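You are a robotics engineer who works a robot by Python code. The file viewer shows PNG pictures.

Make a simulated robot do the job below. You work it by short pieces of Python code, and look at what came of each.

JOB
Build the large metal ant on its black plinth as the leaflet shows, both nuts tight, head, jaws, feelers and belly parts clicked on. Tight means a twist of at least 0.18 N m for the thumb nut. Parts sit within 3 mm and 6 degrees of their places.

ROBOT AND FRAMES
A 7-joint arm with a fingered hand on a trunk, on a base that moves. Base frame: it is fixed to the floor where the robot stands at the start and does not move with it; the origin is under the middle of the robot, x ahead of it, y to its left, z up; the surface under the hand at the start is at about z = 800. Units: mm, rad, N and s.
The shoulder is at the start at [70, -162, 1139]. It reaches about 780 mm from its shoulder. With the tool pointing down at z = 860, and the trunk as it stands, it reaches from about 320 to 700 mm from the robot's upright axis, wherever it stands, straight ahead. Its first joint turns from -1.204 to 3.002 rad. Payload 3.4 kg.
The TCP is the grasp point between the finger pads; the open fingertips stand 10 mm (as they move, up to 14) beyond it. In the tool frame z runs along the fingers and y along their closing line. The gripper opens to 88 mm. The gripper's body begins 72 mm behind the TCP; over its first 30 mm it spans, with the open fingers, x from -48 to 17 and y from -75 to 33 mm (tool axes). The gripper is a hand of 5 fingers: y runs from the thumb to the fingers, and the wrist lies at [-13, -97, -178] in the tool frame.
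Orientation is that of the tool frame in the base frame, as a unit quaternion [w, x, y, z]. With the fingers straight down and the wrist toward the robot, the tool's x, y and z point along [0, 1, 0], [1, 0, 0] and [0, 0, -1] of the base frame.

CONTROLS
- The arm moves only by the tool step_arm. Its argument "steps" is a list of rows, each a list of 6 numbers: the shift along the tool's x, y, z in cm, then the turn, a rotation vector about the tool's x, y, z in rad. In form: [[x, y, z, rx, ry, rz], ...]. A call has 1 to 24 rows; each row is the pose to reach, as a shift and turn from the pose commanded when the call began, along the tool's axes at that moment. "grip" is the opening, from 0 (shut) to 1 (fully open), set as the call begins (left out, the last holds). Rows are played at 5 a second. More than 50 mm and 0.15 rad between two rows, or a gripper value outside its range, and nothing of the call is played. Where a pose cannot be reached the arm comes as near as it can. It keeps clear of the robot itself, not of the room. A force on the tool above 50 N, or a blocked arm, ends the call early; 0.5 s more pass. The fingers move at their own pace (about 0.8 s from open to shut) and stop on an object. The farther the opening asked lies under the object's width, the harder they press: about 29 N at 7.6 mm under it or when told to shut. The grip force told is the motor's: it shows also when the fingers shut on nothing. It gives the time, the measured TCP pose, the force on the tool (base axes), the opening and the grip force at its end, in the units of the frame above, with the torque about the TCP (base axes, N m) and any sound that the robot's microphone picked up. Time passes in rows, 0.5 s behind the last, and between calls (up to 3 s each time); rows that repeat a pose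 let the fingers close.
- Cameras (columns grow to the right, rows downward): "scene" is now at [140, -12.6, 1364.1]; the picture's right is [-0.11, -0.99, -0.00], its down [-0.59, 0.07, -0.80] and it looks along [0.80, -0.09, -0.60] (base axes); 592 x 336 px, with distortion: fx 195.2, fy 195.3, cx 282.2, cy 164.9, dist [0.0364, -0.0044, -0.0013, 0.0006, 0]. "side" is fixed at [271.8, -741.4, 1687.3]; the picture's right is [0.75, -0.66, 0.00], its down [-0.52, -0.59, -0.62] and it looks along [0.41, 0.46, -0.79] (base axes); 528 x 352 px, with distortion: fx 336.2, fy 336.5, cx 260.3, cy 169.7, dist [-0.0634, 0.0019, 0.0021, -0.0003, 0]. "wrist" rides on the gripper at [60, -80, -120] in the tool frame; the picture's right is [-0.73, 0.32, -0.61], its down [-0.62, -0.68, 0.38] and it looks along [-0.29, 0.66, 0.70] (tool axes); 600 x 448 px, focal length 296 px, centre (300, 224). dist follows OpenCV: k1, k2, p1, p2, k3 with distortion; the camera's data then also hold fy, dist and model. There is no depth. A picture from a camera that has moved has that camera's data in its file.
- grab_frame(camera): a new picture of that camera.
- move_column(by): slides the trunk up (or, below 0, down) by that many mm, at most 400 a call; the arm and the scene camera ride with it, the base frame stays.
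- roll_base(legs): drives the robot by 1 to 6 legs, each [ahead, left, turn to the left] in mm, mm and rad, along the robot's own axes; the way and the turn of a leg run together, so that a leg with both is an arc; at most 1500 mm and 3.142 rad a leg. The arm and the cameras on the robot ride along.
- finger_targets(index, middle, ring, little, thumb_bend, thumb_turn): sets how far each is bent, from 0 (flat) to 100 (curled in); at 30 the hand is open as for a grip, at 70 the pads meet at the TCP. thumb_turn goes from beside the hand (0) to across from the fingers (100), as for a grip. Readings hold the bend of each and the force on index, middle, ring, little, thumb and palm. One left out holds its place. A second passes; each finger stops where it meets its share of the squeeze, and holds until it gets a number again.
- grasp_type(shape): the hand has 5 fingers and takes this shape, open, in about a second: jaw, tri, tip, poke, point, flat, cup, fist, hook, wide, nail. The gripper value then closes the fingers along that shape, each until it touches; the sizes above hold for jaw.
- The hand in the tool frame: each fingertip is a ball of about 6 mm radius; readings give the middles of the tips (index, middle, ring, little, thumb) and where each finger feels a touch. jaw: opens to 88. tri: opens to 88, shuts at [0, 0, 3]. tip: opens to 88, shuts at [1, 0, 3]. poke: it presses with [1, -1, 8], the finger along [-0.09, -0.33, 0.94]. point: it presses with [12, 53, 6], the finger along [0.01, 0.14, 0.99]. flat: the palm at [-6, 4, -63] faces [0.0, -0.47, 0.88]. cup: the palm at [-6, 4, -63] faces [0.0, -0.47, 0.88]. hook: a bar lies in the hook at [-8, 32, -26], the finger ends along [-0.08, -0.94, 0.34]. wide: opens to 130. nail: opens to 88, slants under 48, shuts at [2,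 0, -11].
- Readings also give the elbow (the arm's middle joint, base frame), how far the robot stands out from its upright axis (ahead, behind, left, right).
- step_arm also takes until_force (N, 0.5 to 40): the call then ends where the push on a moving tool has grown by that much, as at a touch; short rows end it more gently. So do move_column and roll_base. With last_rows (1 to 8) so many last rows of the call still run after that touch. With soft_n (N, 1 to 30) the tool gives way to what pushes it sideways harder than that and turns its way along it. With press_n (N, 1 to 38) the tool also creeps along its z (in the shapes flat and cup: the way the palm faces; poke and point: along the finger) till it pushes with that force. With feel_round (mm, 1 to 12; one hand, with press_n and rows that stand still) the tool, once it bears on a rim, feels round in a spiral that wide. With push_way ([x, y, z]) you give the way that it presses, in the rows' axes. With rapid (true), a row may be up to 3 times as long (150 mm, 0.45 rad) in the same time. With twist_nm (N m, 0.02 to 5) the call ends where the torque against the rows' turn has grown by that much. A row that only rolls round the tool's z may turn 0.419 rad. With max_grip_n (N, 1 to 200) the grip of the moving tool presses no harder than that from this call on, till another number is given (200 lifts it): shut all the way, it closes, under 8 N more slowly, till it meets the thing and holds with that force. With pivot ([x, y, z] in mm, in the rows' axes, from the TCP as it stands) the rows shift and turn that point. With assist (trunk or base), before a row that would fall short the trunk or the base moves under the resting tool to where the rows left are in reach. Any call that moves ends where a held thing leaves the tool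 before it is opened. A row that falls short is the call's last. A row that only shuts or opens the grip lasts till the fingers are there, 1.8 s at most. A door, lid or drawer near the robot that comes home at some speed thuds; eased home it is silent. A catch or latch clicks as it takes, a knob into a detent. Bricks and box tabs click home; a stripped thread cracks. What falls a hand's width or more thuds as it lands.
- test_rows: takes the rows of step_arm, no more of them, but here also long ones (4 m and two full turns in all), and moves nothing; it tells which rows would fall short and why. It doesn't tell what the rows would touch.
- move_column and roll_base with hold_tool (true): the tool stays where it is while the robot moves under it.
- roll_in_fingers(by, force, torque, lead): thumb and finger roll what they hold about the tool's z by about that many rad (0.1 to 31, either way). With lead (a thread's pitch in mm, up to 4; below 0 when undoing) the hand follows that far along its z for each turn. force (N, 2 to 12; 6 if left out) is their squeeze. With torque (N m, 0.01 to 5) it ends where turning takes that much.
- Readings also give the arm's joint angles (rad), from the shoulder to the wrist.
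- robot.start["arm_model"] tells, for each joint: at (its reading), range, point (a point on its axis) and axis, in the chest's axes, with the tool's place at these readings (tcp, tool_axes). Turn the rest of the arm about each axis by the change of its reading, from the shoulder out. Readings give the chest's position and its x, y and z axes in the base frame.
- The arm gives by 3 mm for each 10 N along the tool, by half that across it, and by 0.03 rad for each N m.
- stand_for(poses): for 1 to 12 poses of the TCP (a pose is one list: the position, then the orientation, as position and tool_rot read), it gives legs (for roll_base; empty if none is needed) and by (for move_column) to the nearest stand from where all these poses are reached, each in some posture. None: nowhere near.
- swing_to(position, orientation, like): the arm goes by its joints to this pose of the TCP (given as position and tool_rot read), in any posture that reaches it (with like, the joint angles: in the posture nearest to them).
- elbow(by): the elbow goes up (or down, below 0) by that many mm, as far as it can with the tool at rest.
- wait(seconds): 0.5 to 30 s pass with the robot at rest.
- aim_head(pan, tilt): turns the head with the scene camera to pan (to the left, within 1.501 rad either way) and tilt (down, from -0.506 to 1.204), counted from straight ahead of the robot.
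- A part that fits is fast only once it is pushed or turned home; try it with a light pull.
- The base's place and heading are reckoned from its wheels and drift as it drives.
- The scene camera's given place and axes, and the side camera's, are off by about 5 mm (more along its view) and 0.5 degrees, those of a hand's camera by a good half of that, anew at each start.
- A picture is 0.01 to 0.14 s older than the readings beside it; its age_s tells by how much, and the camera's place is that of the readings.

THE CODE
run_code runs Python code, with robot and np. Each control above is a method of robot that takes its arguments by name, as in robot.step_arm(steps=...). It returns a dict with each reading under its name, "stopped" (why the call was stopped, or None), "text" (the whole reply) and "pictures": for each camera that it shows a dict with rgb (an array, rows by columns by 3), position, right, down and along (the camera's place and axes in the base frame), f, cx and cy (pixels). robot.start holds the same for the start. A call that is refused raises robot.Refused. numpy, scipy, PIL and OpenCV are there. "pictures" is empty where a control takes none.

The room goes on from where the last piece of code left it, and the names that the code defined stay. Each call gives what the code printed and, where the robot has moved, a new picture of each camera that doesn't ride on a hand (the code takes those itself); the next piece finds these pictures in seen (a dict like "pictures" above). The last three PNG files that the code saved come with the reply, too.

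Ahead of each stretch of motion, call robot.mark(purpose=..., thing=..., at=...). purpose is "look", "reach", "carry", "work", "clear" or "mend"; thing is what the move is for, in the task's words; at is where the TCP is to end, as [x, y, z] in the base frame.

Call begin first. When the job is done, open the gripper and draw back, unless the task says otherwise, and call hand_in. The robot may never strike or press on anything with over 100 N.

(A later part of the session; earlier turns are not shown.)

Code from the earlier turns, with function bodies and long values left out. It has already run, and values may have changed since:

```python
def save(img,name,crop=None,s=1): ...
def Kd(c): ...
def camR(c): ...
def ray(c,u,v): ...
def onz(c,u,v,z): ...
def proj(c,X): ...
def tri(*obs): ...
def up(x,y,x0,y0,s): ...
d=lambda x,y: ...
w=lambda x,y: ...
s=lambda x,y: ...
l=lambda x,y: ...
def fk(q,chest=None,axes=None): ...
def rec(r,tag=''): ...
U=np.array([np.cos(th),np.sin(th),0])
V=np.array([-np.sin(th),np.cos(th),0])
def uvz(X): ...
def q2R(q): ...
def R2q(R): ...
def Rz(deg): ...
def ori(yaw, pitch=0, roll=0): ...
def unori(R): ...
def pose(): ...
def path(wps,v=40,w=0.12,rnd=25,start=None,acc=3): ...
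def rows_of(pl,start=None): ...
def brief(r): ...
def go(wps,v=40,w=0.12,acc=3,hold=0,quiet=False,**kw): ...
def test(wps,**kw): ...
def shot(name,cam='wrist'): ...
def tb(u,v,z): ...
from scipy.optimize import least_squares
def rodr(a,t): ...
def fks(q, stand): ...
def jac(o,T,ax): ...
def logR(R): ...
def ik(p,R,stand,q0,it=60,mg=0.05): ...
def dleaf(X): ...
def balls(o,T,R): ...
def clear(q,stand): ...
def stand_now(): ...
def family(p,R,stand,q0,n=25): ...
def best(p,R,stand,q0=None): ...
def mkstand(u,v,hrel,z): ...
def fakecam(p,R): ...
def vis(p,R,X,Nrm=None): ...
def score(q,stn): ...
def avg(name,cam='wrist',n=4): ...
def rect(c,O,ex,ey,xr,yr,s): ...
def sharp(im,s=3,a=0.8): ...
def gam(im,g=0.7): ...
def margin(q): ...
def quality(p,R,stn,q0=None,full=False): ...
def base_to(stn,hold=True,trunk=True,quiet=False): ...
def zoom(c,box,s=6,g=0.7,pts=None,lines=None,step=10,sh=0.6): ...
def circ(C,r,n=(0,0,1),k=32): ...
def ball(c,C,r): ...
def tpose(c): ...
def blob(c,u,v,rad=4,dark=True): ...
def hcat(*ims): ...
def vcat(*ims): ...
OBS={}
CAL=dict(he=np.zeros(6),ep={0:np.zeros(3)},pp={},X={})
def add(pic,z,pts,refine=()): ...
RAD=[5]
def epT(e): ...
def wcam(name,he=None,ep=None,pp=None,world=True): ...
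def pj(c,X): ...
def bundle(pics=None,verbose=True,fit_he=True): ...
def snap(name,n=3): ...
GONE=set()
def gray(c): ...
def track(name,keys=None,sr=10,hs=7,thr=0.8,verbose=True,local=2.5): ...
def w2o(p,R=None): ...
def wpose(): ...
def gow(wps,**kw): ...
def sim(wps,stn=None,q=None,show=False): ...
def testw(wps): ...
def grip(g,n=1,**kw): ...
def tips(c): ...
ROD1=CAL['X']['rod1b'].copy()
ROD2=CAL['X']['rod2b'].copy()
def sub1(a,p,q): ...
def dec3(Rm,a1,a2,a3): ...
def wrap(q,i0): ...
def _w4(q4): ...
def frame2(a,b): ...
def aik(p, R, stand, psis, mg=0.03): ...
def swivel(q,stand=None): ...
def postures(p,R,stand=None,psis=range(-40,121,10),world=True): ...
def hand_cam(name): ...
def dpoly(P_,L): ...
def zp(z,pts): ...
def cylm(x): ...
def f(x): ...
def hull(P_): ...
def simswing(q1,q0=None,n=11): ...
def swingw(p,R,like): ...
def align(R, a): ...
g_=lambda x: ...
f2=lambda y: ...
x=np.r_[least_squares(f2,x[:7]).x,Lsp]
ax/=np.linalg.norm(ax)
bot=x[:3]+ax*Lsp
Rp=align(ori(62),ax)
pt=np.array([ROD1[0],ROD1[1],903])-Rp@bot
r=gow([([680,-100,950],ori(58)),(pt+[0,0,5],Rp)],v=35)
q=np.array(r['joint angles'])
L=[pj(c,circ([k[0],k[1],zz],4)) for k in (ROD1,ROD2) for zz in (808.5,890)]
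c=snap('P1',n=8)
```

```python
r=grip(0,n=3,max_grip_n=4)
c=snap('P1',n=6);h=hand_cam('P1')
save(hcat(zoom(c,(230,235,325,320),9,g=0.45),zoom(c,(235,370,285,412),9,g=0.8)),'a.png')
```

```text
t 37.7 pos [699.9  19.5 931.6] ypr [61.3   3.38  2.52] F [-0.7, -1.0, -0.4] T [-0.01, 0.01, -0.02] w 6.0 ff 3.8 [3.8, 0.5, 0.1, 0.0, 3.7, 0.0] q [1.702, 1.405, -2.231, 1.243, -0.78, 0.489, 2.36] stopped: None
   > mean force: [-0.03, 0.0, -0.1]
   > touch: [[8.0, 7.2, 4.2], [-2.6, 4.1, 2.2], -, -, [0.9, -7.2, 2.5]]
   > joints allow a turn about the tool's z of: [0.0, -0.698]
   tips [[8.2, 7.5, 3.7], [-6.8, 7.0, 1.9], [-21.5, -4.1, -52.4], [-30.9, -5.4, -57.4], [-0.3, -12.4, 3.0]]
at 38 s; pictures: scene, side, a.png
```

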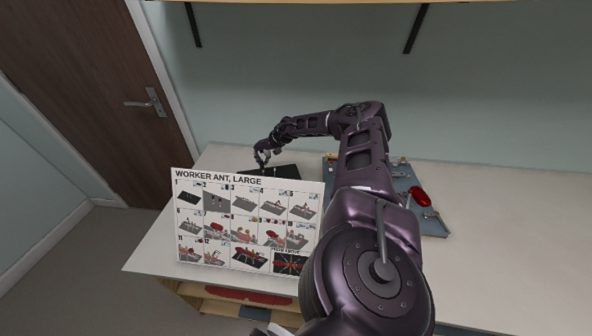

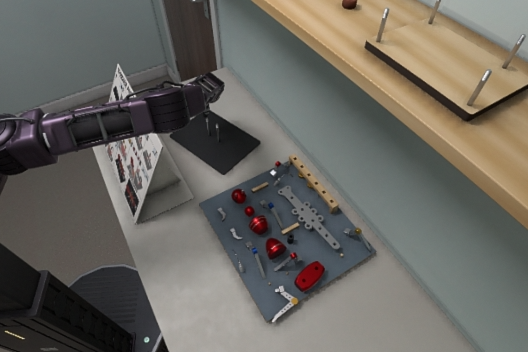

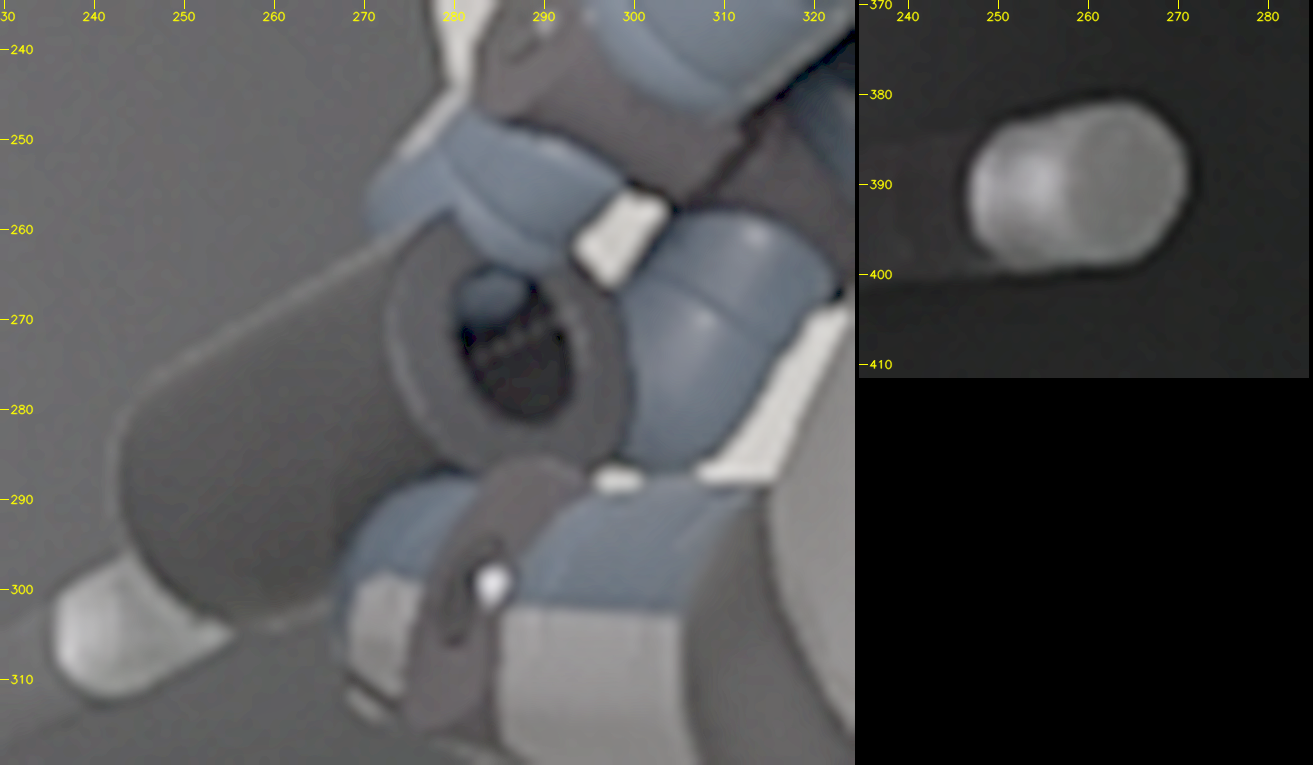

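```python
z=(230,235,9)
top=zp(z,[(388,300),(402,240),(420,420),(450,460),(620,330),(633,390),(620,440)])
bore=zp(z,[(455,320),(470,380),(520,422),(560,410),(574,370),(565,320)])
sil=zp(z,[(380,250),(280,305),(170,365),(128,410),(118,470),(130,545),(165,595),(220,628),(280,628),(325,612)])
def spfit(h,top,bore,sil,tipsd,x0=(2,0,-3,0,0)):
    def cm(x):
        C=x[:3];a=np.r_[x[3:5],1];a/=np.linalg.norm(a);T=pj(h,circ(C,8.72,a));B=pj(h,circ(C+a*30,8.72,a));return T,pj(h,circ(C,4.45,a)),hull(np.r_[T,B])
    def f(x):
        T,Bo,H=cm(x);a=np.r_[x[3:5],1];a/=np.linalg.norm(a)
        dd=[(np.linalg.norm(np.cross(np.array(t)-x[:3],a))-d)/s for t,d,s in tipsd]
        return np.r_[dpoly(top,T)/.4,dpoly(bore,Bo)/.4,dpoly(sil,H)/.4,dd]
    s=least_squares(f,x0);x=s.x;a=np.r_[x[3:5],1];a/=np.linalg.norm(a)
    print('top',x[:3],'tilt',np.degrees(x[3:5]),'bottom',x[:3]+30*a,'res',s.fun.std().round(2),'sd',np.sqrt(np.diag(np.linalg.inv(s.jac.T@s.jac))),s.fun[-len(tipsd):]);return x[:3],a,list(cm(x))
ft=r['fingertips']
tp_,ax,L=spfit(h,top,bore,sil,[(ft[1],13.8,0.8),(ft[4],12.5,1.0)])
s1=zp(z,[(57,620),(65,590),(100,568),(70,675),(110,696),(160,678),(215,645)])
z2=(235-859/9,370,9)
s2=zp(z2,[(969,190),(985,140),(1020,120),(1070,108),(1125,100),(1170,125),(1188,175),(1170,235),(1125,264),(1070,266),(1020,268),(985,240)])
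w1=zp((40,20,6),[(186,60),(160,90),(213,95),(162,130),(207,135),(185,148)]);w2=zp((40,20,6),[(425,235),(399,262),(452,262),(396,295),(443,300),(418,314)])
cw=wcam('W0');c5=wcam('T5')
def rodm(cc,xy,x): return hull(np.r_[pj(cc,circ([*xy,x[4]],x[6])),pj(cc,circ([*xy,x[5]],x[6]))])
def fr(x):
    return np.r_[dpoly(s1,rodm(c,x[:2],x))/.4,dpoly(s2,rodm(c,x[2:4],x))/.4,dpoly(w1,rodm(cw,x[:2],x))/.8,dpoly(w2,rodm(cw,x[2:4],x))/.8,
      (pj(c,[*x[:2],x[7]])-[199.5,329.5])/1,(pj(c,[*x[2:4],x[7]])-[204,398])/1,(pj(c5,[*x[2:4],x[7]])-OBS['T5']['rod2b'])/.8,(pj(cw,[*x[2:4],x[7]])-OBS['W0']['rod2b'])/.8,(pj(cw,[*x[:2],x[7]])-OBS['W0']['rod1b'])/.8]
s_=least_squares(fr,[*ROD1[:2],*ROD2[:2],893,885,4.4,808]);xr=s_.x;print(xr,s_.fun.std(),np.linalg.norm(xr[:2]-xr[2:4]),np.sqrt(np.diag(np.linalg.inv(s_.jac.T@s_.jac))))
p,R=wpose();print('bottom world',p+R@(tp_+30*ax))
save(zoom(c,(190,235,325,412),6,g=0.45,lines=L+[rodm(c,xr[:2],xr),rodm(c,xr[2:4],xr)]),'a.png')
```

```text
top [ 4.25 -1.37 -2.19] tilt [-0.02 -3.79] bottom [ 4.24 -3.35 27.74] res 0.92 sd [0.27 0.37 0.58 0.01 0.01] [ 0.27 -0.91]
[693.63  22.42 700.81 -24.91 894.99 883.18   4.16 810.55] 0.901060898113388 47.871750732645445 [0.37 0.24 0.36 0.07 0.65 0.68 0.07 0.73]
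bottom world [691.99  25.76 903.92]
at 38 s; pictures: a.png
```

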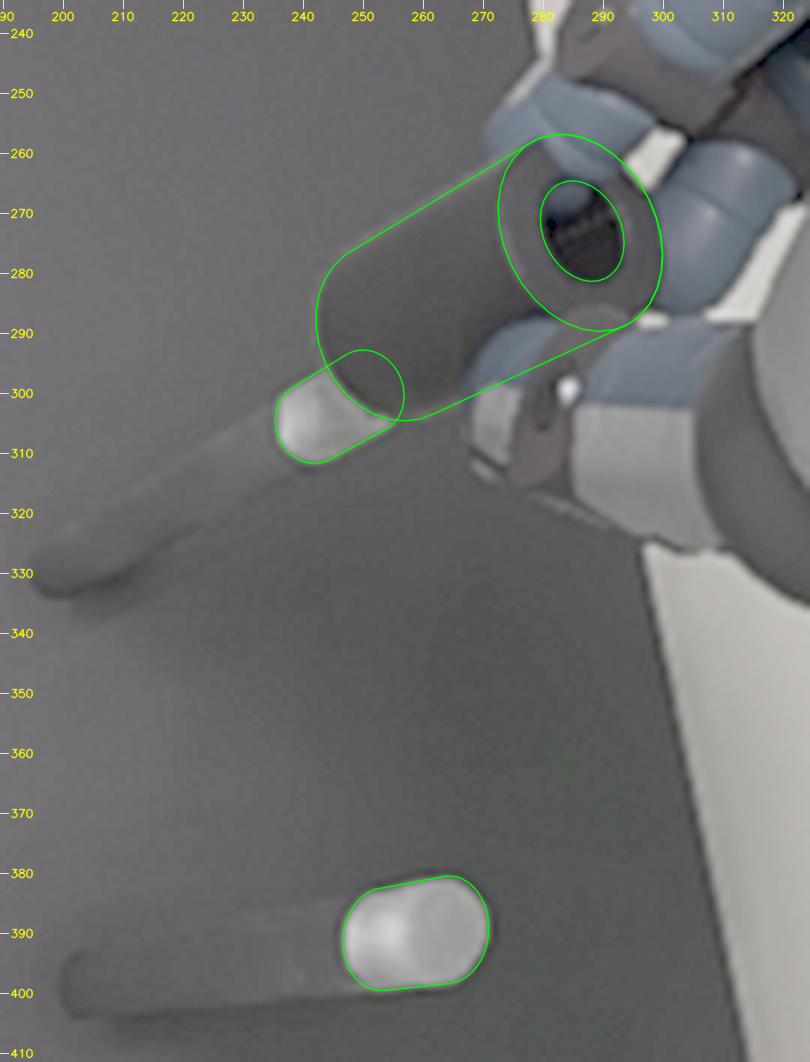

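```python
ROD1=np.r_[xr[:2],810.5];ROD2=np.r_[xr[2:4],810.5];ZTOP=895
bot=tp_+30*ax
p,R=wpose();Rp=align(R,ax);pt=np.array([ROD1[0],ROD1[1],898.5])-Rp@bot
r=gow([(pt,Rp,4)])
c=snap('P2');h=hand_cam('P2');p,R=wpose();print('bottom',p+R@bot,'axis',R@ax,r['fingertips'])
save(zoom(c,(220,235,325,335),8,g=0.45,lines=L+[rodm(c,xr[:2],xr)]),'a.png')
```

```text
t 38.9 pos [699.9  17.9 925.7] ypr [61.37  3.89  0.05] F [0.4, 0.1, -0.3] T [-0.02, 0.01, 0.02] w 6.7 ff 4.0 [3.8, 0.6, 0.0, 0.1, 3.6, 0.0] q [1.71, 1.417, -2.25, 1.281, -0.84, 0.431, 2.388] stopped: None
   > touch: [[8.2, 6.7, 4.6], [-1.9, 5.7, 0.9], -, -, [1.0, -7.0, 2.6]]
   > joints allow a turn about the tool's z of: [0.0, -0.873]
   err [-0.45  1.35 -0.7 ]
   world [697.63  23.11 925.7 ] [61.96  3.89  0.05]
bottom [693.18  23.83 897.8 ] axis [ 0.  0. -1.] [[7.5, 8.1, 4.0], [-6.8, 7.0, 1.9], [-21.5, -4.1, -52.4], [-30.9, -5.4, -57.4], [-1.0, -11.8, 2.6]]
at 39 s; pictures: scene, side, a.png
```

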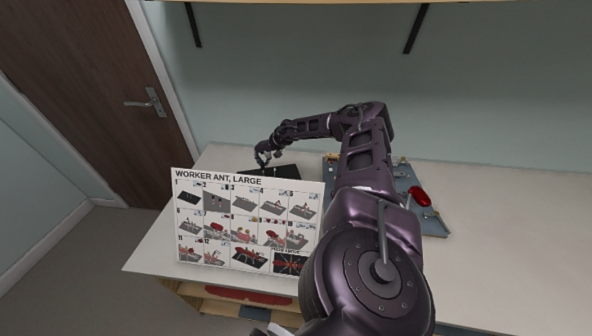

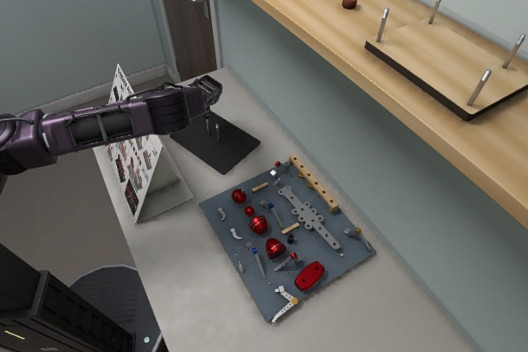

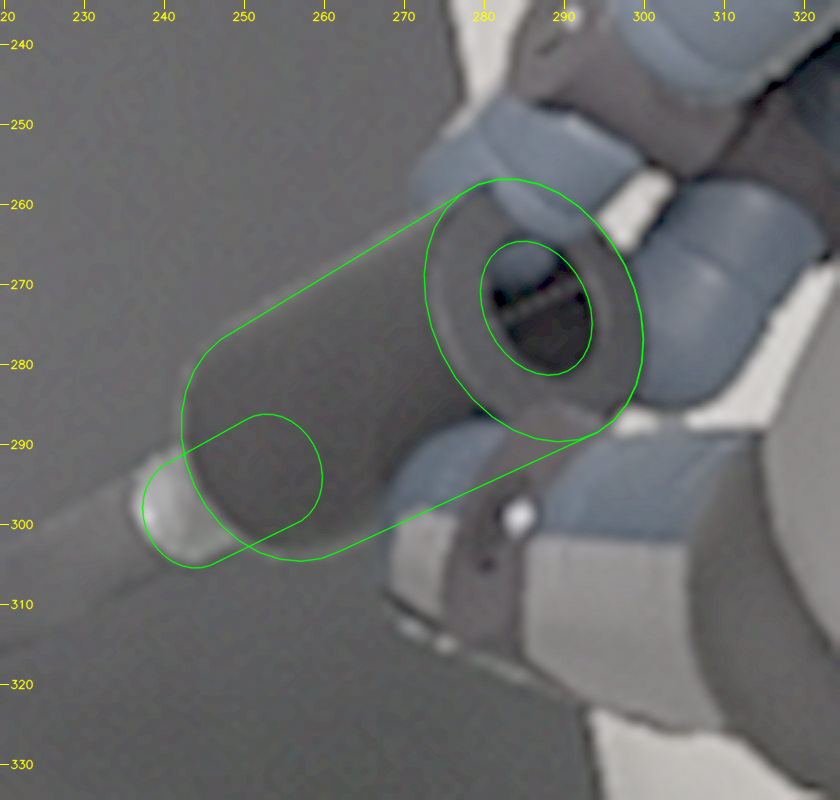

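```python
p,R=wpose();d_=np.array([0.3,-1.3,0])
r=gow([(p+d_+[0,0,-1],R,1.5),(p+d_+[0,0,-7],R,2),(p+d_+[0,0,-22],R,4)],acc=1,until_force=2.5)
c=snap('P3');p,R=wpose();print('bottom',p+R@bot,r['fingertips'])
save(zoom(c,(220,235,325,335),8,g=0.45,lines=L+[rodm(c,xr[:2],xr)]),'a.png')
```

```text
t 41.2 pos [700.8  17.  909. ] ypr [61.51  3.86  0.15] F [0.2, 0.0, -0.4] T [0.0, 0.0, 0.01] w 6.7 ff 3.5 [3.8, 0.5, 0.1, 0.0, 3.8, 0.0] q [1.611, 1.393, -2.213, 1.244, -0.719, 0.394, 2.278] stopped: stopped in row 8: the force on the tool changed by as much as was asked; the commanded pose now lies on the row's line, as far along as the tool got
   > touch: [[8.1, 7.1, 3.7], [-1.9, 4.7, 2.4], -, -, [1.1, -8.2, 2.6]]
   > joints allow a turn about the tool's z of: [0.0, -0.698]
   > stopped in row 8: the force on the tool changed by as much as was asked; the commanded pose now lies on the row's line, as far along as the tool got
   err [0.61 0.4  5.3 ]
   world [698.54  22.22 909.  ] [62.1   3.86  0.15]
bottom [694.04  22.93 881.11] [[7.5, 8.1, 4.0], [-6.8, 7.0, 1.9], [-21.5, -4.1, -52.4], [-30.9, -5.4, -57.4], [-1.0, -11.8, 2.6]]
at 41 s; pictures: scene, side, a.png
```

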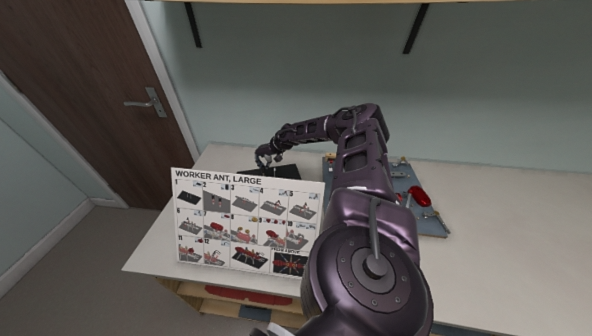

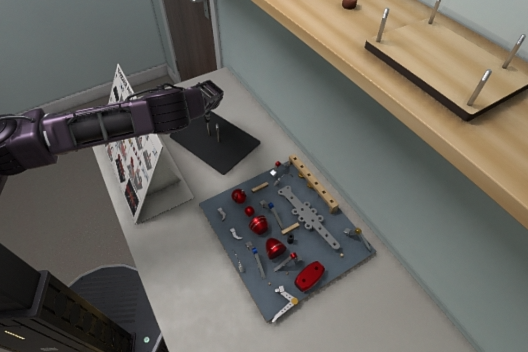

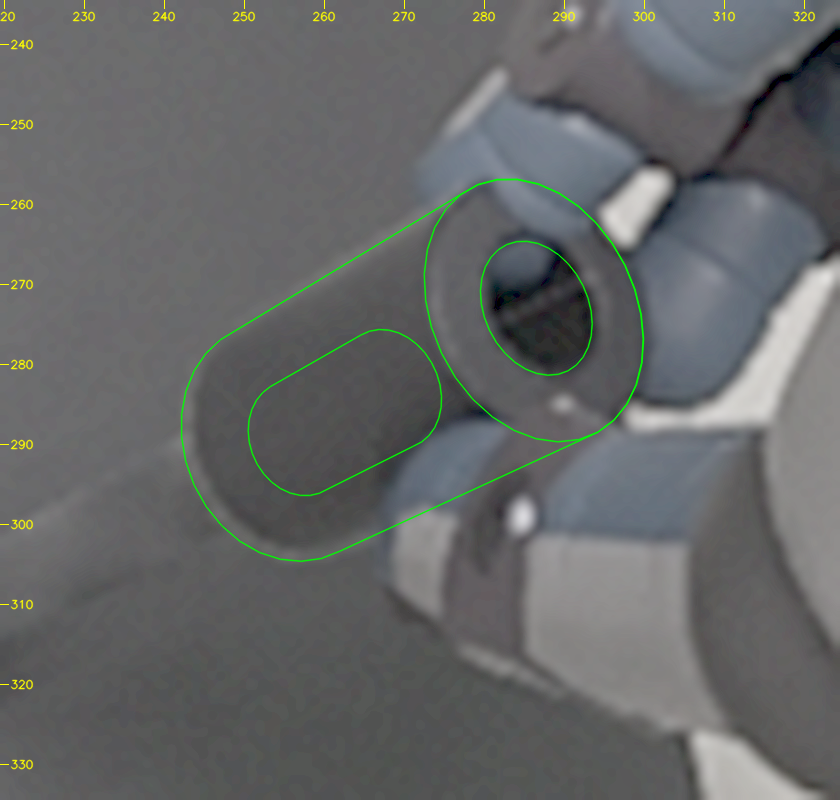

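```python
p,R=wpose()
r=gow([(np.r_[p[:2]+[-0.3,-0.3],858],R,5)],acc=1,until_force=6)
q=np.array(r['joint angles']);print('psi',swivel(q),'clear',clear(q,stand_now()))
c=snap('P4');print(r['fingertips'])
save(zoom(c,(200,225,345,345),6,g=0.45,lines=L+[rodm(c,xr[:2],xr)]),'a.png')
```

```text
t 43.8 pos [700.4  15.1 857.6] ypr [61.37  3.86  0.16] F [0.3, 1.1, 0.6] T [0.02, 0.04, 0.04] w 6.3 ff 2.7 [3.7, 0.3, 0.1, 0.1, 2.6, 0.1] q [1.283, 1.309, -2.018, 1.115, -0.387, 0.349, 1.957] stopped: None
   > touch: [[7.9, 8.0, 3.0], [-2.6, 4.5, 3.3], -, -, [2.1, -6.7, 3.3]]
   > joints allow a turn about the tool's z of: [0.175, -0.524]
   err [-0.1 -1.6 -0.4]
   world [698.16  20.32 857.6 ] [61.96  3.86  0.16]
psi 53.907611433845425 clear 47.9730595473291
[[7.7, 9.2, 4.2], [-7.0, 8.5, 3.2], [-21.1, -4.8, -51.7], [-31.4, -6.0, -56.8], [0.4, -11.7, 3.0]]
at 44 s; pictures: scene, side, a.png
```

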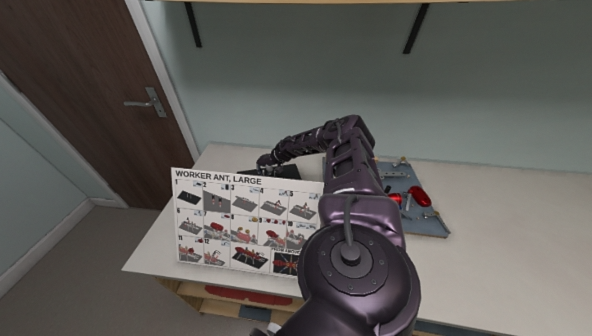

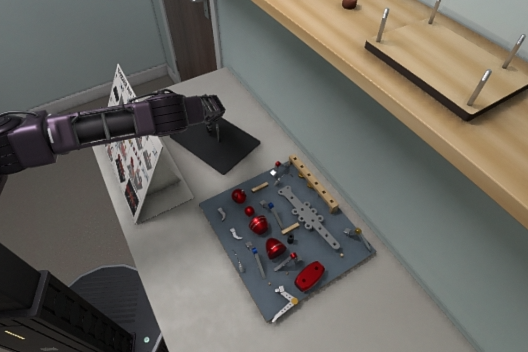

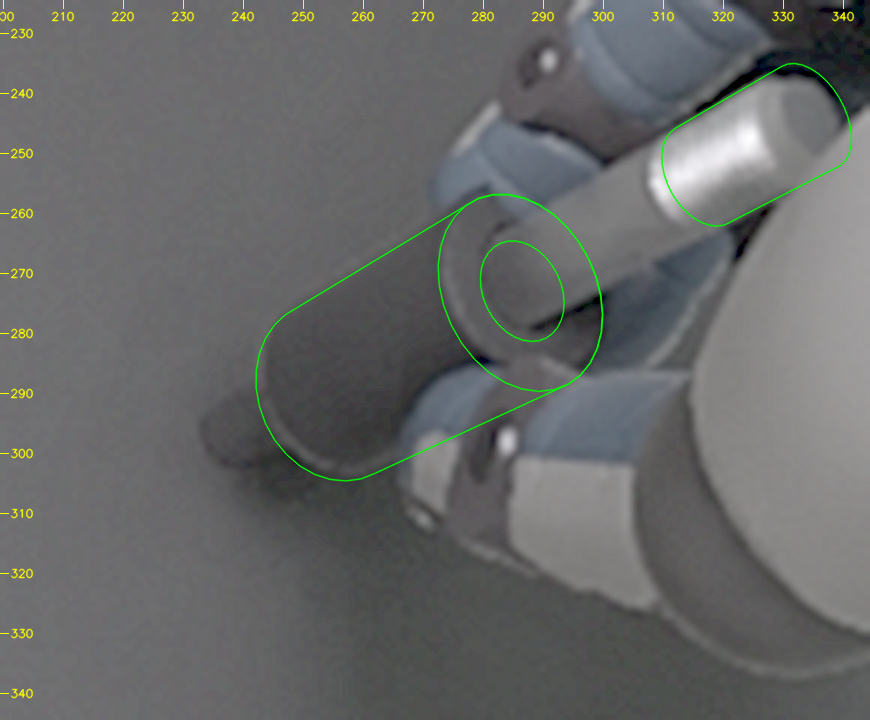

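```python
p,R=wpose()
r=gow([(p+[0,0.8,-14],R,5)],acc=1,until_force=5)
robot.mark(purpose="clear",thing="first spacer",at=[697,22,925])
r=grip(0.36)
p,R=wpose()
r=gow([(np.r_[p[:2],925],R,25)])
c=snap('P5');print(r['fingertips'])
save(zoom(c,(140,220,350,430),5,g=0.45,lines=[rodm(c,xr[:2],xr),rodm(c,xr[2:4],xr),pj(c,circ(ROD1+[0,0,30],8.72)),pj(c,circ(ROD1,8.72))]),'a.png')
```

```text
t 44.8 pos [700.8  15.6 845. ] ypr [61.51  3.89  0.04] F [-0.4, -0.4, 0.2] T [0.03, 0.0, 0.01] w 6.4 ff 3.2 [3.6, 0.1, 0.1, 0.0, 2.7, 0.0] q [1.199, 1.281, -1.957, 1.065, -0.316, 0.356, 1.88] stopped: None
   > touch: [[8.8, 8.1, 3.5], -, -, -, [1.2, -7.6, 2.6]]
   > joints allow a turn about the tool's z of: [0.349, -0.524]
   err [ 0.39 -0.3   1.4 ]
   world [698.55  20.82 845.  ] [62.1   3.89  0.04]
t 46.1 pos [701.1  15.4 843.3] ypr [61.36  3.98  0.19] F [0.3, -0.2, 0.7] T [0.02, -0.02, -0.01] w 32.0 ff 0.0 [0.0, 0.1, 0.0, 0.1, 0.0, 0.0] q [1.192, 1.279, -1.953, 1.061, -0.311, 0.356, 1.874] stopped: None
   > mean force: [0.05, 0.31, 0.03]
   > joints allow a turn about the tool's z of: [0.349, -0.524]
   tips [[7.0, 21.8, 3.6], [-7.2, 20.9, 2.4], [-21.2, -6.0, -46.2], [-30.9, -7.4, -53.4], [-0.6, -22.8, 1.4]]
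t 47.8 pos [699.9  16.8 925.1] ypr [61.36  3.98  0.19] F [0.4, 0.1, -0.4] T [-0.02, 0.01, -0.02] w 32.3 ff 0.0 [0.1, 0.0, 0.0, 0.0, 0.0, 0.0] q [1.696, 1.421, -2.234, 1.279, -0.843, 0.433, 2.386] stopped: None
   > joints allow a turn about the tool's z of: [0.0, -0.873]
   err [-1.2  1.4  0.1]
   world [697.64  22.01 925.1 ] [61.95  3.98  0.19]
[[7.0, 21.8, 3.6], [-7.2, 20.9, 2.4], [-21.2, -6.0, -46.2], [-29.5, -6.8, -52.3], [0.1, -23.1, 2.9]]
at 48 s; pictures: scene, side, a.png
```

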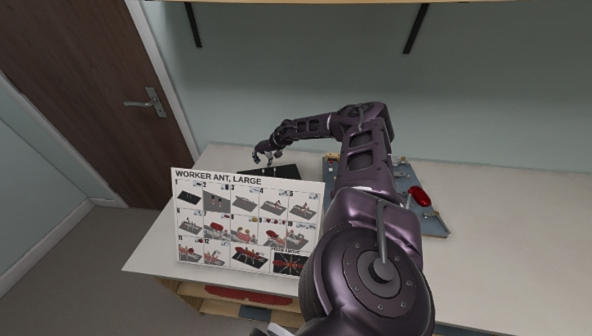

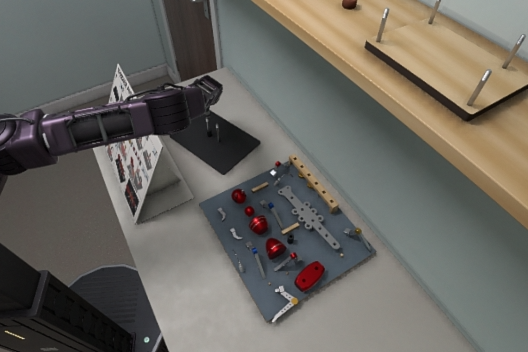

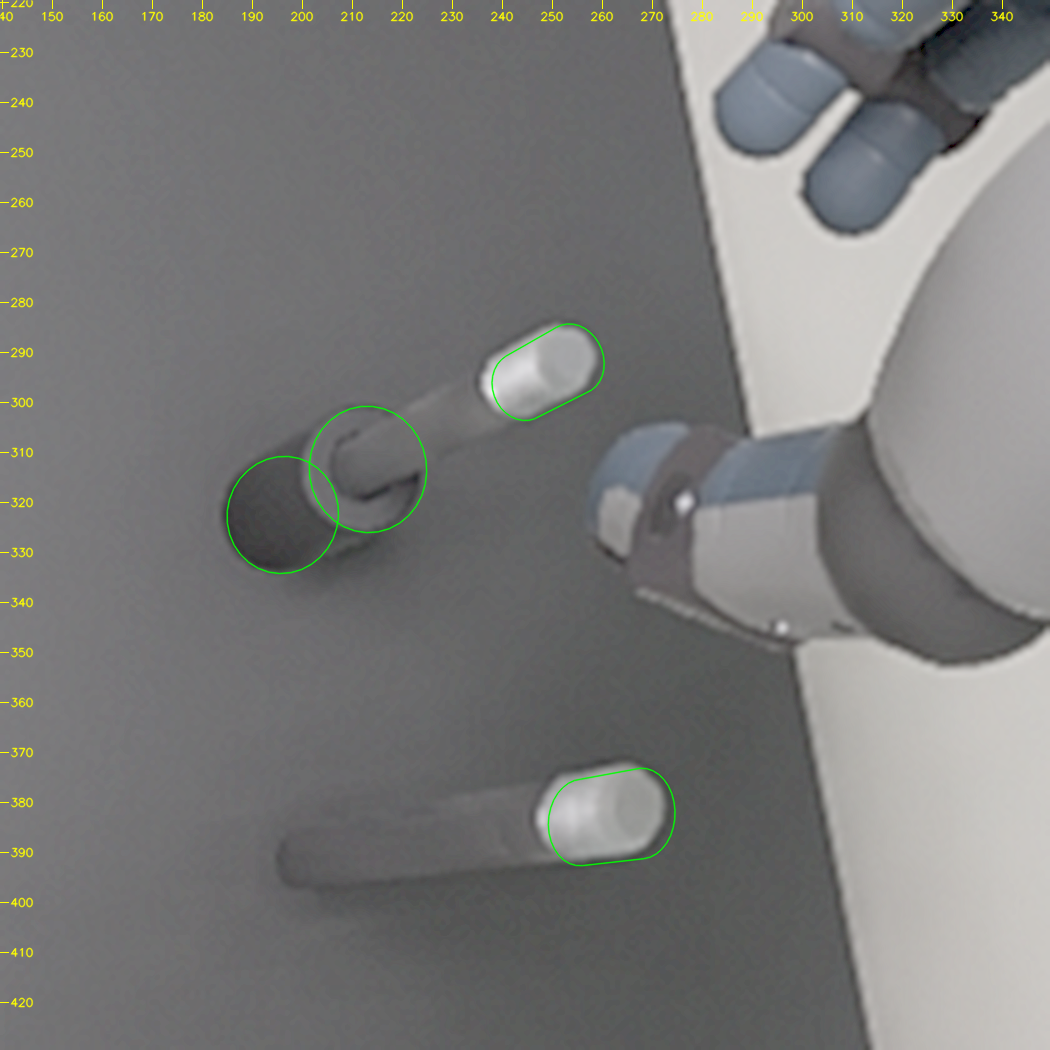

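```python
c1=wcam('T1');s2=onz(c1,*OBS['T1']['spacer2'],844.4);print(s2,uvz(s2))
for yaw in (-50,-30,-10):
    print(yaw);postures([s2[0],s2[1],837],ori(yaw),psis=range(20,101,20))
q=sim([([690,-120,960],ori(40)),([630,-400,940],ori(-20)),([s2[0],s2[1],885],ori(-35))],show=True)
```

```text
[ 618.19 -471.02  844.4 ] [ 694.89 -348.06  844.4 ]
-50
  psi 60 [ 1.92  2.06 -2.52  1.01  0.98 -0.62  1.37] clear 182 margin 0.04 elbow [ 394. -289. 1162.]
  psi 60 [ 1.92  2.06 -2.52  1.01 -2.16  0.62 -1.77] clear 182 margin 0.04 elbow [ 394. -289. 1162.]
  psi 80 [-1.03  0.96  0.77  1.01  0.82 -0.76  1.2 ] clear 183 margin 0.12 elbow [ 374. -294. 1129.]
  psi 80 [-1.03  0.96  0.77  1.01 -2.32  0.76 -1.95] clear 183 margin 0.12 elbow [ 374. -294. 1129.]
  psi 80 [ 2.11  2.18 -2.37  1.01  0.82 -0.76  1.2 ] clear 183 margin 0.19 elbow [ 374. -293. 1129.]
  psi 80 [ 2.11  2.18 -2.37  1.01 -2.32  0.76 -1.95] clear 183 margin 0.19 elbow [ 374. -293. 1129.]
  psi 100 [-0.84  0.86  0.93  1.01  0.65 -0.88  1.01] clear 177 margin 0.31 elbow [ 360. -286. 1093.]
  psi 100 [-0.84  0.86  0.93  1.01 -2.5   0.88 -2.13] clear 177 margin 0.31 elbow [ 360. -286. 1093.]
  psi 100 [ 2.3   2.28 -2.21  1.01  0.65 -0.88  1.01] clear 177 margin 0.28 elbow [ 360. -286. 1093.]
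  psi 100 [ 2.3   2.28 -2.21  1.01 -2.5   0.88 -2.13] clear 177 margin 0.28 elbow [ 360. -286. 1093.]
-30
  psi 60 [ 1.9   2.11 -2.5   0.97  1.28 -0.39  0.76] clear 193 margin 0.07 elbow [ 381. -299. 1160.]
  psi 60 [ 1.9   2.11 -2.5   0.97 -1.86  0.39 -2.38] clear 193 margin 0.07 elbow [ 381. -299. 1160.]
  psi 80 [-1.06  0.92  0.82  0.97  1.1  -0.55  0.62] clear 193 margin 0.09 elbow [ 363. -302. 1128.]
  psi 80 [-1.06  0.92  0.82  0.97 -2.04  0.55 -2.52] clear 193 margin 0.09 elbow [ 363. -302. 1128.]
  psi 80 [ 2.08  2.22 -2.33  0.97  1.1  -0.55  0.62] clear 193 margin 0.24 elbow [ 363. -302. 1128.]
  psi 80 [ 2.08  2.22 -2.33  0.97 -2.04  0.55 -2.52] clear 193 margin 0.24 elbow [ 363. -302. 1128.]
  psi 100 [-0.88  0.83  0.99  0.97  0.93 -0.7   0.46] clear 186 margin 0.27 elbow [ 350. -294. 1094.]
  psi 100 [-0.88  0.83  0.99  0.97 -2.21  0.7  -2.68] clear 186 margin 0.27 elbow [ 350. -294. 1094.]
  psi 100 [ 2.26  2.32 -2.15  0.97  0.93 -0.7   0.46] clear 186 margin 0.25 elbow [ 350. -294. 1094.]
  psi 100 [ 2.26  2.32 -2.15  0.97 -2.21  0.7  -2.68] clear 186 margin 0.25 elbow [ 350. -294. 1094.]
-10
  psi 80 [-1.03  0.93  0.81  0.79  1.77 -0.51 -0.33] clear 187 margin 0.13 elbow [ 368. -297. 1125.]
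  psi 80 [-1.03  0.93  0.81  0.79 -1.37  0.51  2.81] clear 187 margin 0.13 elbow [ 368. -297. 1125.]
  psi 80 [ 2.12  2.21 -2.33  0.79  1.77 -0.51 -0.33] clear 187 margin 0.23 elbow [ 368. -296. 1125.]
  psi 80 [ 2.12  2.21 -2.33  0.79 -1.37  0.51  2.81] clear 187 margin 0.19 elbow [ 368. -296. 1125.]
  psi 100 [-0.87  0.86  1.01  0.79  1.44 -0.65 -0.32] clear 181 margin 0.28 elbow [ 359. -290. 1099.]
  psi 100 [-0.87  0.86  1.01  0.79 -1.7   0.65  2.82] clear 181 margin 0.18 elbow [ 359. -290. 1099.]
  psi 100 [ 2.27  2.28 -2.13  0.79  1.44 -0.65 -0.32] clear 181 margin 0.28 elbow [ 359. -290. 1099.]
  psi 100 [ 2.27  2.28 -2.13  0.79 -1.7   0.65  2.82] clear 181 margin 0.18 elbow [ 359. -290. 1099.]
True [ 1.69  1.42 -2.23  1.24 -0.81  0.45  2.38] 83
True [ 1.8   1.5  -2.28  1.31 -1.01  0.47  2.56] 85
True [ 1.9   1.63 -2.28  1.37 -1.26  0.54  2.78] 88
True [ 1.93  1.74 -2.2   1.42 -1.45  0.64  2.92] 93
True [ 1.29  1.78 -1.71  1.46 -1.36  0.52  3.  ] 97
True [ 0.63  1.86 -1.33  1.5  -1.12  0.3   3.  ] 96
True [ 0.44  1.92 -1.31  1.53 -0.94  0.16  2.98] 94
True [ 0.39  1.96 -1.37  1.55 -0.85  0.08  3.  ] 96
True [ 0.37  1.99 -1.44  1.56 -0.74  0.02  3.  ] 102
True [ 0.38  2.01 -1.51  1.55 -0.65 -0.02  3.  ] 112
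True [ 0.39  2.02 -1.59  1.53 -0.56 -0.05  3.  ] 126
True [ 0.42  2.02 -1.67  1.5  -0.47 -0.06  3.  ] 143
True [ 0.44  2.01 -1.74  1.46 -0.37 -0.06  3.  ] 163
True [ 0.49  1.98 -1.84  1.39 -0.28 -0.05  3.  ] 186
True [ 0.59  1.91 -1.99  1.28 -0.19 -0.04  3.  ] 193
True [ 0.72  1.85 -2.16  1.18 -0.11 -0.02  3.  ] 192
True [ 0.78  1.83 -2.23  1.14 -0.08 -0.01  3.  ] 188
sim ok True clear min 83 end 188 margin 0.00 elbow z max 1327 q end [ 0.78  1.83 -2.23  1.14 -0.08 -0.01  3.  ] rows 17
at 48 s; pictures: none, as the robot has not moved
```

```python
ph=np.array([s2[0]-8,s2[1]+3,915]);Rh=ori(-35)
tq=[q for _,q in aik(*w2o(ph,Rh),stand_now(),[80]) if q[5]<0 and q[0]>0];print(tq)
simswing(tq[0],n=9)
robot.mark(purpose="reach",thing="second spacer",at=[s2[0],s2[1],835])
try:
    r=swingw(ph,Rh,tq[0])
except robot.Refused as e: print('refused',e)
```

```text
[array([ 1.79,  2.27, -2.04,  1.26,  1.02, -0.75,  0.86])]
  0.0 [678. 141. 926.] [61.  4. -0.] clear 81 lowest 943
  0.1 [719. 119. 955.] [52. 15. -1.] clear 84 lowest 973
  0.2 [763.  74. 980.] [40. 24. -1.] clear 93 lowest 999
  0.4 [800.   8. 997.] [26. 29. -1.] clear 106 lowest 1016
  0.5 [ 820.  -74. 1002.] [10. 31. -0.] clear 124 lowest 1020
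  0.6 [ 818. -162.  993.] [-5. 28.  1.] clear 145 lowest 1011
  0.8 [ 792. -243.  972.] [-18.  22.   1.] clear 168 lowest 991
  0.9 [ 745. -309.  944.] [-28.  12.   0.] clear 192 lowest 962
  1.0 [ 685. -351.  915.] [-36.  -0.  -0.] clear 218 lowest 930
t 51.4 pos [ 607.6 -472.1  916.2] ypr [-35.74   0.26  -0.  ] F [0.2, -0.5, 0.4] T [-0.04, 0.02, -0.04] w 31.8 ff 0.1 [0.0, 0.0, 0.0, 0.0, 0.0, 0.1] q [1.766, 2.297, -2.033, 1.295, 1.0, -0.742, 0.895] stopped: None
   world [ 610.38 -467.81  916.2 ] [-35.15   0.26  -0.  ] psi 79
at 51 s; pictures: scene, side
```

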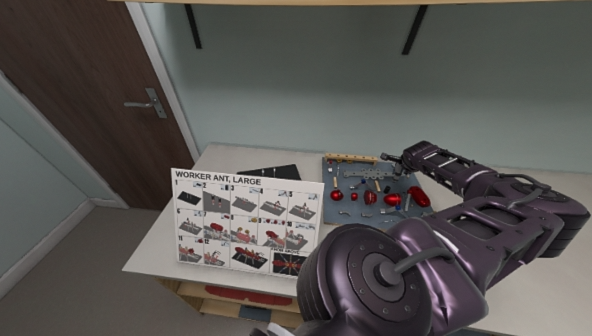

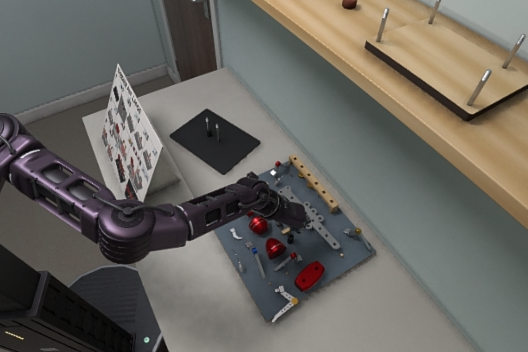

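```python
GONE|={'spacer1'}
c=snap('T6');track('T6',sr=8);c=wcam('T6');ks=[k for k in CAL['X'] if k not in GONE]
save(zoom(c,(0,0,600,448),2.4,pts=pj(c,[CAL['X'][k] for k in ks]),step=20),'a.png')
save(zoom(c,(150,140,380,400),5,lines=[pj(c,circ(s2,8.72)),pj(c,circ(s2-[0,0,30],8.72))]),'b.png')
```

```text
track T6 11 of 13 ep [0.36 4.62] 0.39 rms 1.2 ['rack_h3', 'rack_h4', 'sp_head', 'nut1', 'nut2', 'sp_r1', 'sp_f1', 'sp_f2', 'sp_n1', 'sp_n2', 'st2b']
at 51 s; pictures: a.png, b.png
```

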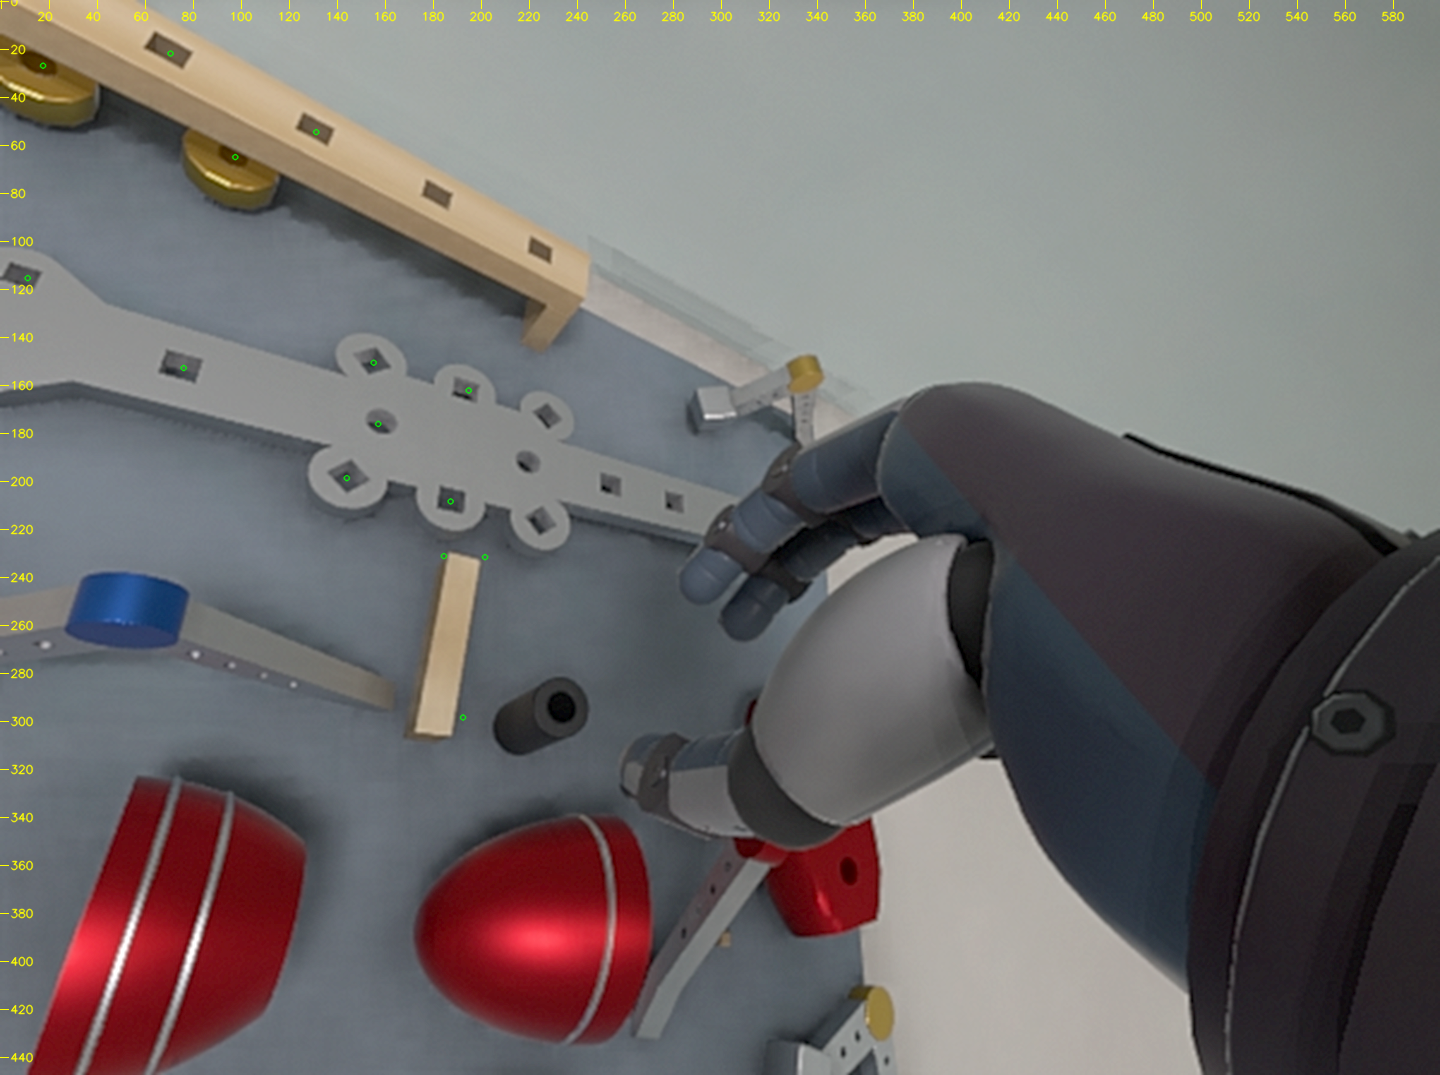

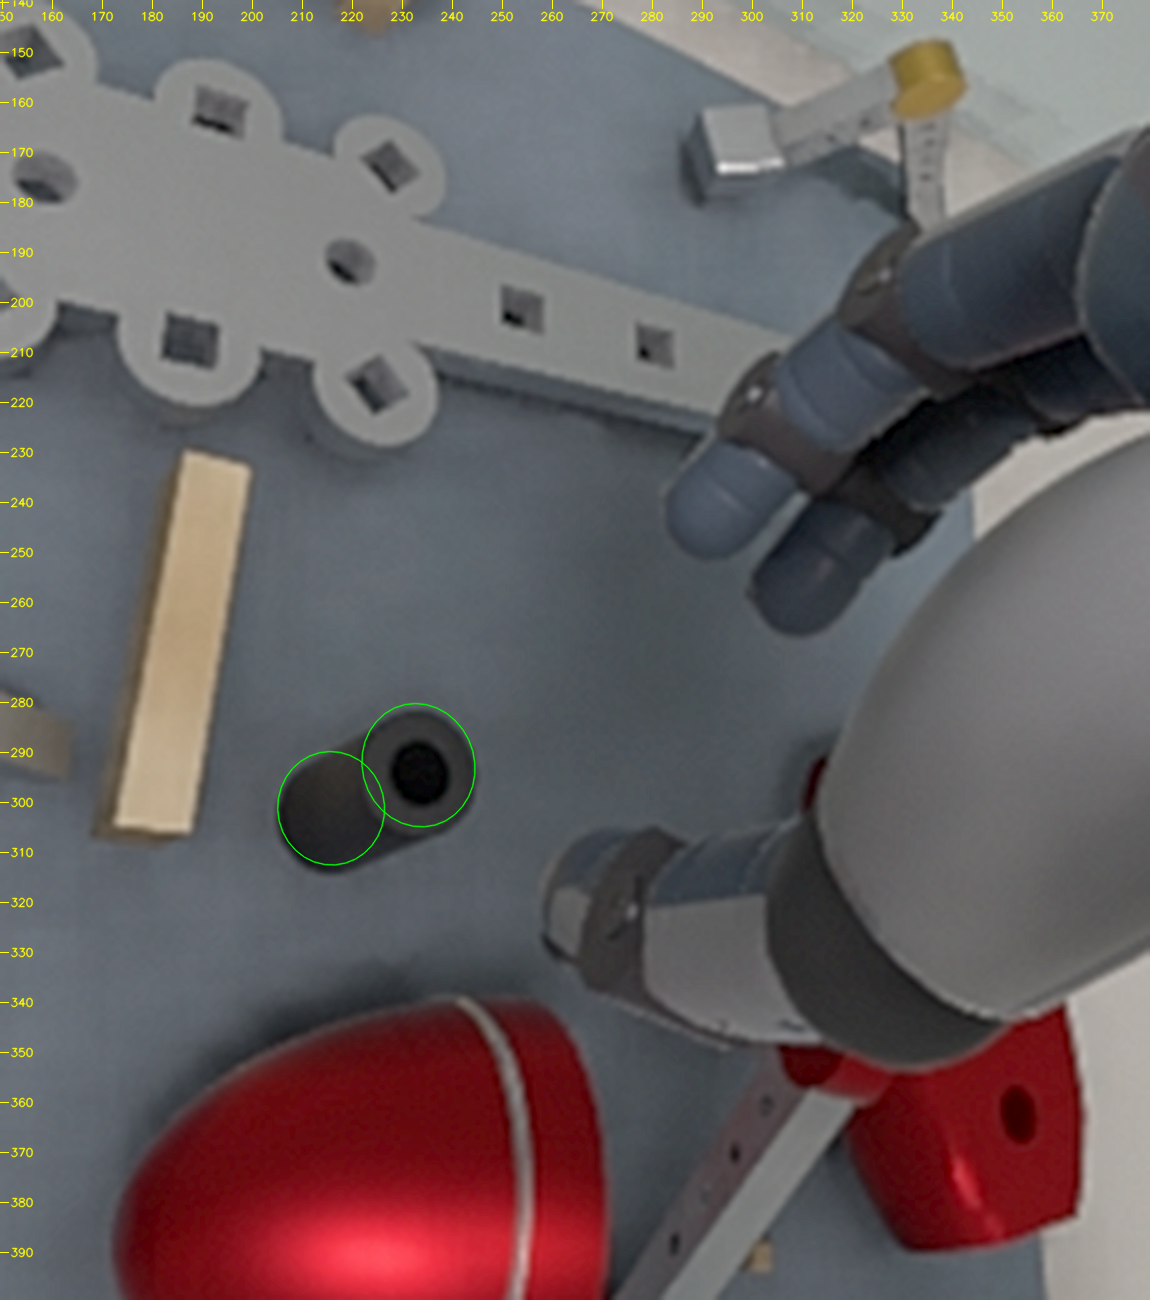

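```python
z=(150,140,5)
for k in ('st2b','nut1','nut2'): OBS['T6'].pop(k,None)
add('T6',z,dict(sp_f2=(220,111),sp_f3=(389,166),sp_r1=(44,178),sp_r2=(350,262),sp_n2=(190,341),sp_n3=(377,384),sp_b1=(522,309),sp_b2=(655,346),spacer2=(420,773),st2a=(185,450),st2b=(252,466),st2c=(191,832)))
RAD[0]=8
add('T6',(0,0,2.4),dict(rack_h3=(168,49),rack_h4=(315,129),rack_h5=(437,194),rack_h6=(539,249),sp_head=(180,366),sp_f1=(371,360),sp_n1=(347,477),sp_jf=(22,274)),('rack',))
RAD[0]=5
bundle()
for k in CAL['X']:
    if k.startswith(('sp','st','rack_h')): print(k,CAL['X'][k],uvz(CAL['X'][k]))
c=wcam('T6')
save(gam(sharp(rect(c,[0,0,823],-V,-U,(180,480),(-830,-720),5),5)),'a.png')
save(gam(sharp(rect(wcam('T1'),[0,0,823],-V,-U,(180,480),(-830,-720),5),5)),'b.png')
```

```text
he [-0.72 -1.55 -1.1 ] [-0.08  0.14 -0.17] sd [0.35 0.38 0.53] [0.08 0.08 0.09]
epoch 1 [-0.21  4.32] 0.4
epoch 2 [0.06 4.46] 0.61
T2 24 rms 0.24 pp [-0.04  0.04  0.23] [-0.01 -0.07 -0.02] []
T1 46 rms 0.39 pp [-0.03 -0.16  0.07] [-0.07  0.03 -0.  ] [('pinF', 1.4), ('rackNL', 1.2)]
W0 37 rms 0.39 pp [ 0.08  0.12 -0.12] [0.04 0.04 0.03] [('rackNL', 1.2)]
T3 22 rms 0.14 pp [-0.    0.   -0.03] [0. 0. 0.] []
T4 23 rms 0.19 pp [-0.2   0.11  0.04] [ 0.03 -0.01 -0.07] []
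T5 10 rms 0.25 pp [ 0.12 -0.07  0.01] [-0.01 -0.    0.07] []
T6 20 rms 0.11 pp [ 0.07 -0.04 -0.2 ] [-0.02  0.02 -0.01] []
rack_h1 [ 819.69 -284.5   852.16] [ 858.26 -127.36  852.16]
rack_h2 [ 812.5  -321.89  852.55] [ 858.14 -165.44  852.55]
rack_h3 [ 804.65 -358.72  853.48] [ 857.26 -203.08  853.48]
rack_h4 [ 798.11 -396.17  853.26] [ 857.79 -241.09  853.26]
sp_jf [ 737.1  -337.6   823.81] [ 786.97 -194.87  823.81]
sp_jn [ 709.49 -334.46  823.52] [ 759.25 -196.92  823.52]
sp_head [ 718.28 -372.36  826.02] [ 774.93 -232.52  826.02]
spacer1 [ 644.48 -256.83  844.75] [ 680.96 -132.71  844.75]
st1a [ 701.24 -278.24  826.76] [ 740.7  -143.2   826.76]
st1b [ 699.02 -288.42  826.99] [ 740.41 -153.62  826.99]
st1c [ 643.86 -277.53  830.06] [ 684.19 -153.16  830.06]
sp_r1 [ 711.5  -423.72  829.55] [ 777.8  -284.26  829.55]
sp_f1 [ 733.7  -420.26  829.69] [ 798.97 -276.73  829.69]
sp_f2 [ 732.61 -451.41  828.67] [ 803.68 -307.54  828.67]
sp_n1 [ 689.8  -414.76  829.7 ] [ 754.81 -279.47  829.7 ]
sp_n2 [ 686.91 -444.86  830.9 ] [ 757.56 -309.59  830.9 ]
st2a [ 668.34 -443.57  831.67] [ 739.07 -311.77  831.67]
st2b [ 667.05 -453.86  831.21] [ 739.71 -322.12  831.21]
st2c [ 613.09 -444.52  829.48] [ 684.96 -322.96  829.48]
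rack_h5 [ 790.17 -433.2   854.35] [ 856.86 -278.96  854.35]
rack_h6 [ 783.24 -470.35  854.6 ] [ 856.95 -316.75  854.6 ]
sp_r2 [ 707.08 -472.4   830.15] [ 782.49 -332.9   830.15]
sp_f3 [ 726.51 -479.57  832.96] [ 802.92 -336.34  832.96]
sp_n3 [ 684.08 -475.36  831.21] [ 760.44 -340.09  831.21]
sp_b1 [ 703.44 -504.66  831.74] [ 784.91 -365.28  831.74]
sp_b2 [ 696.81 -528.65  838.41] [ 782.85 -390.08  838.41]
spacer2 [ 616.21 -468.99  848.85] [ 692.57 -346.43  848.85]
at 51 s; pictures: a.png, b.png
```

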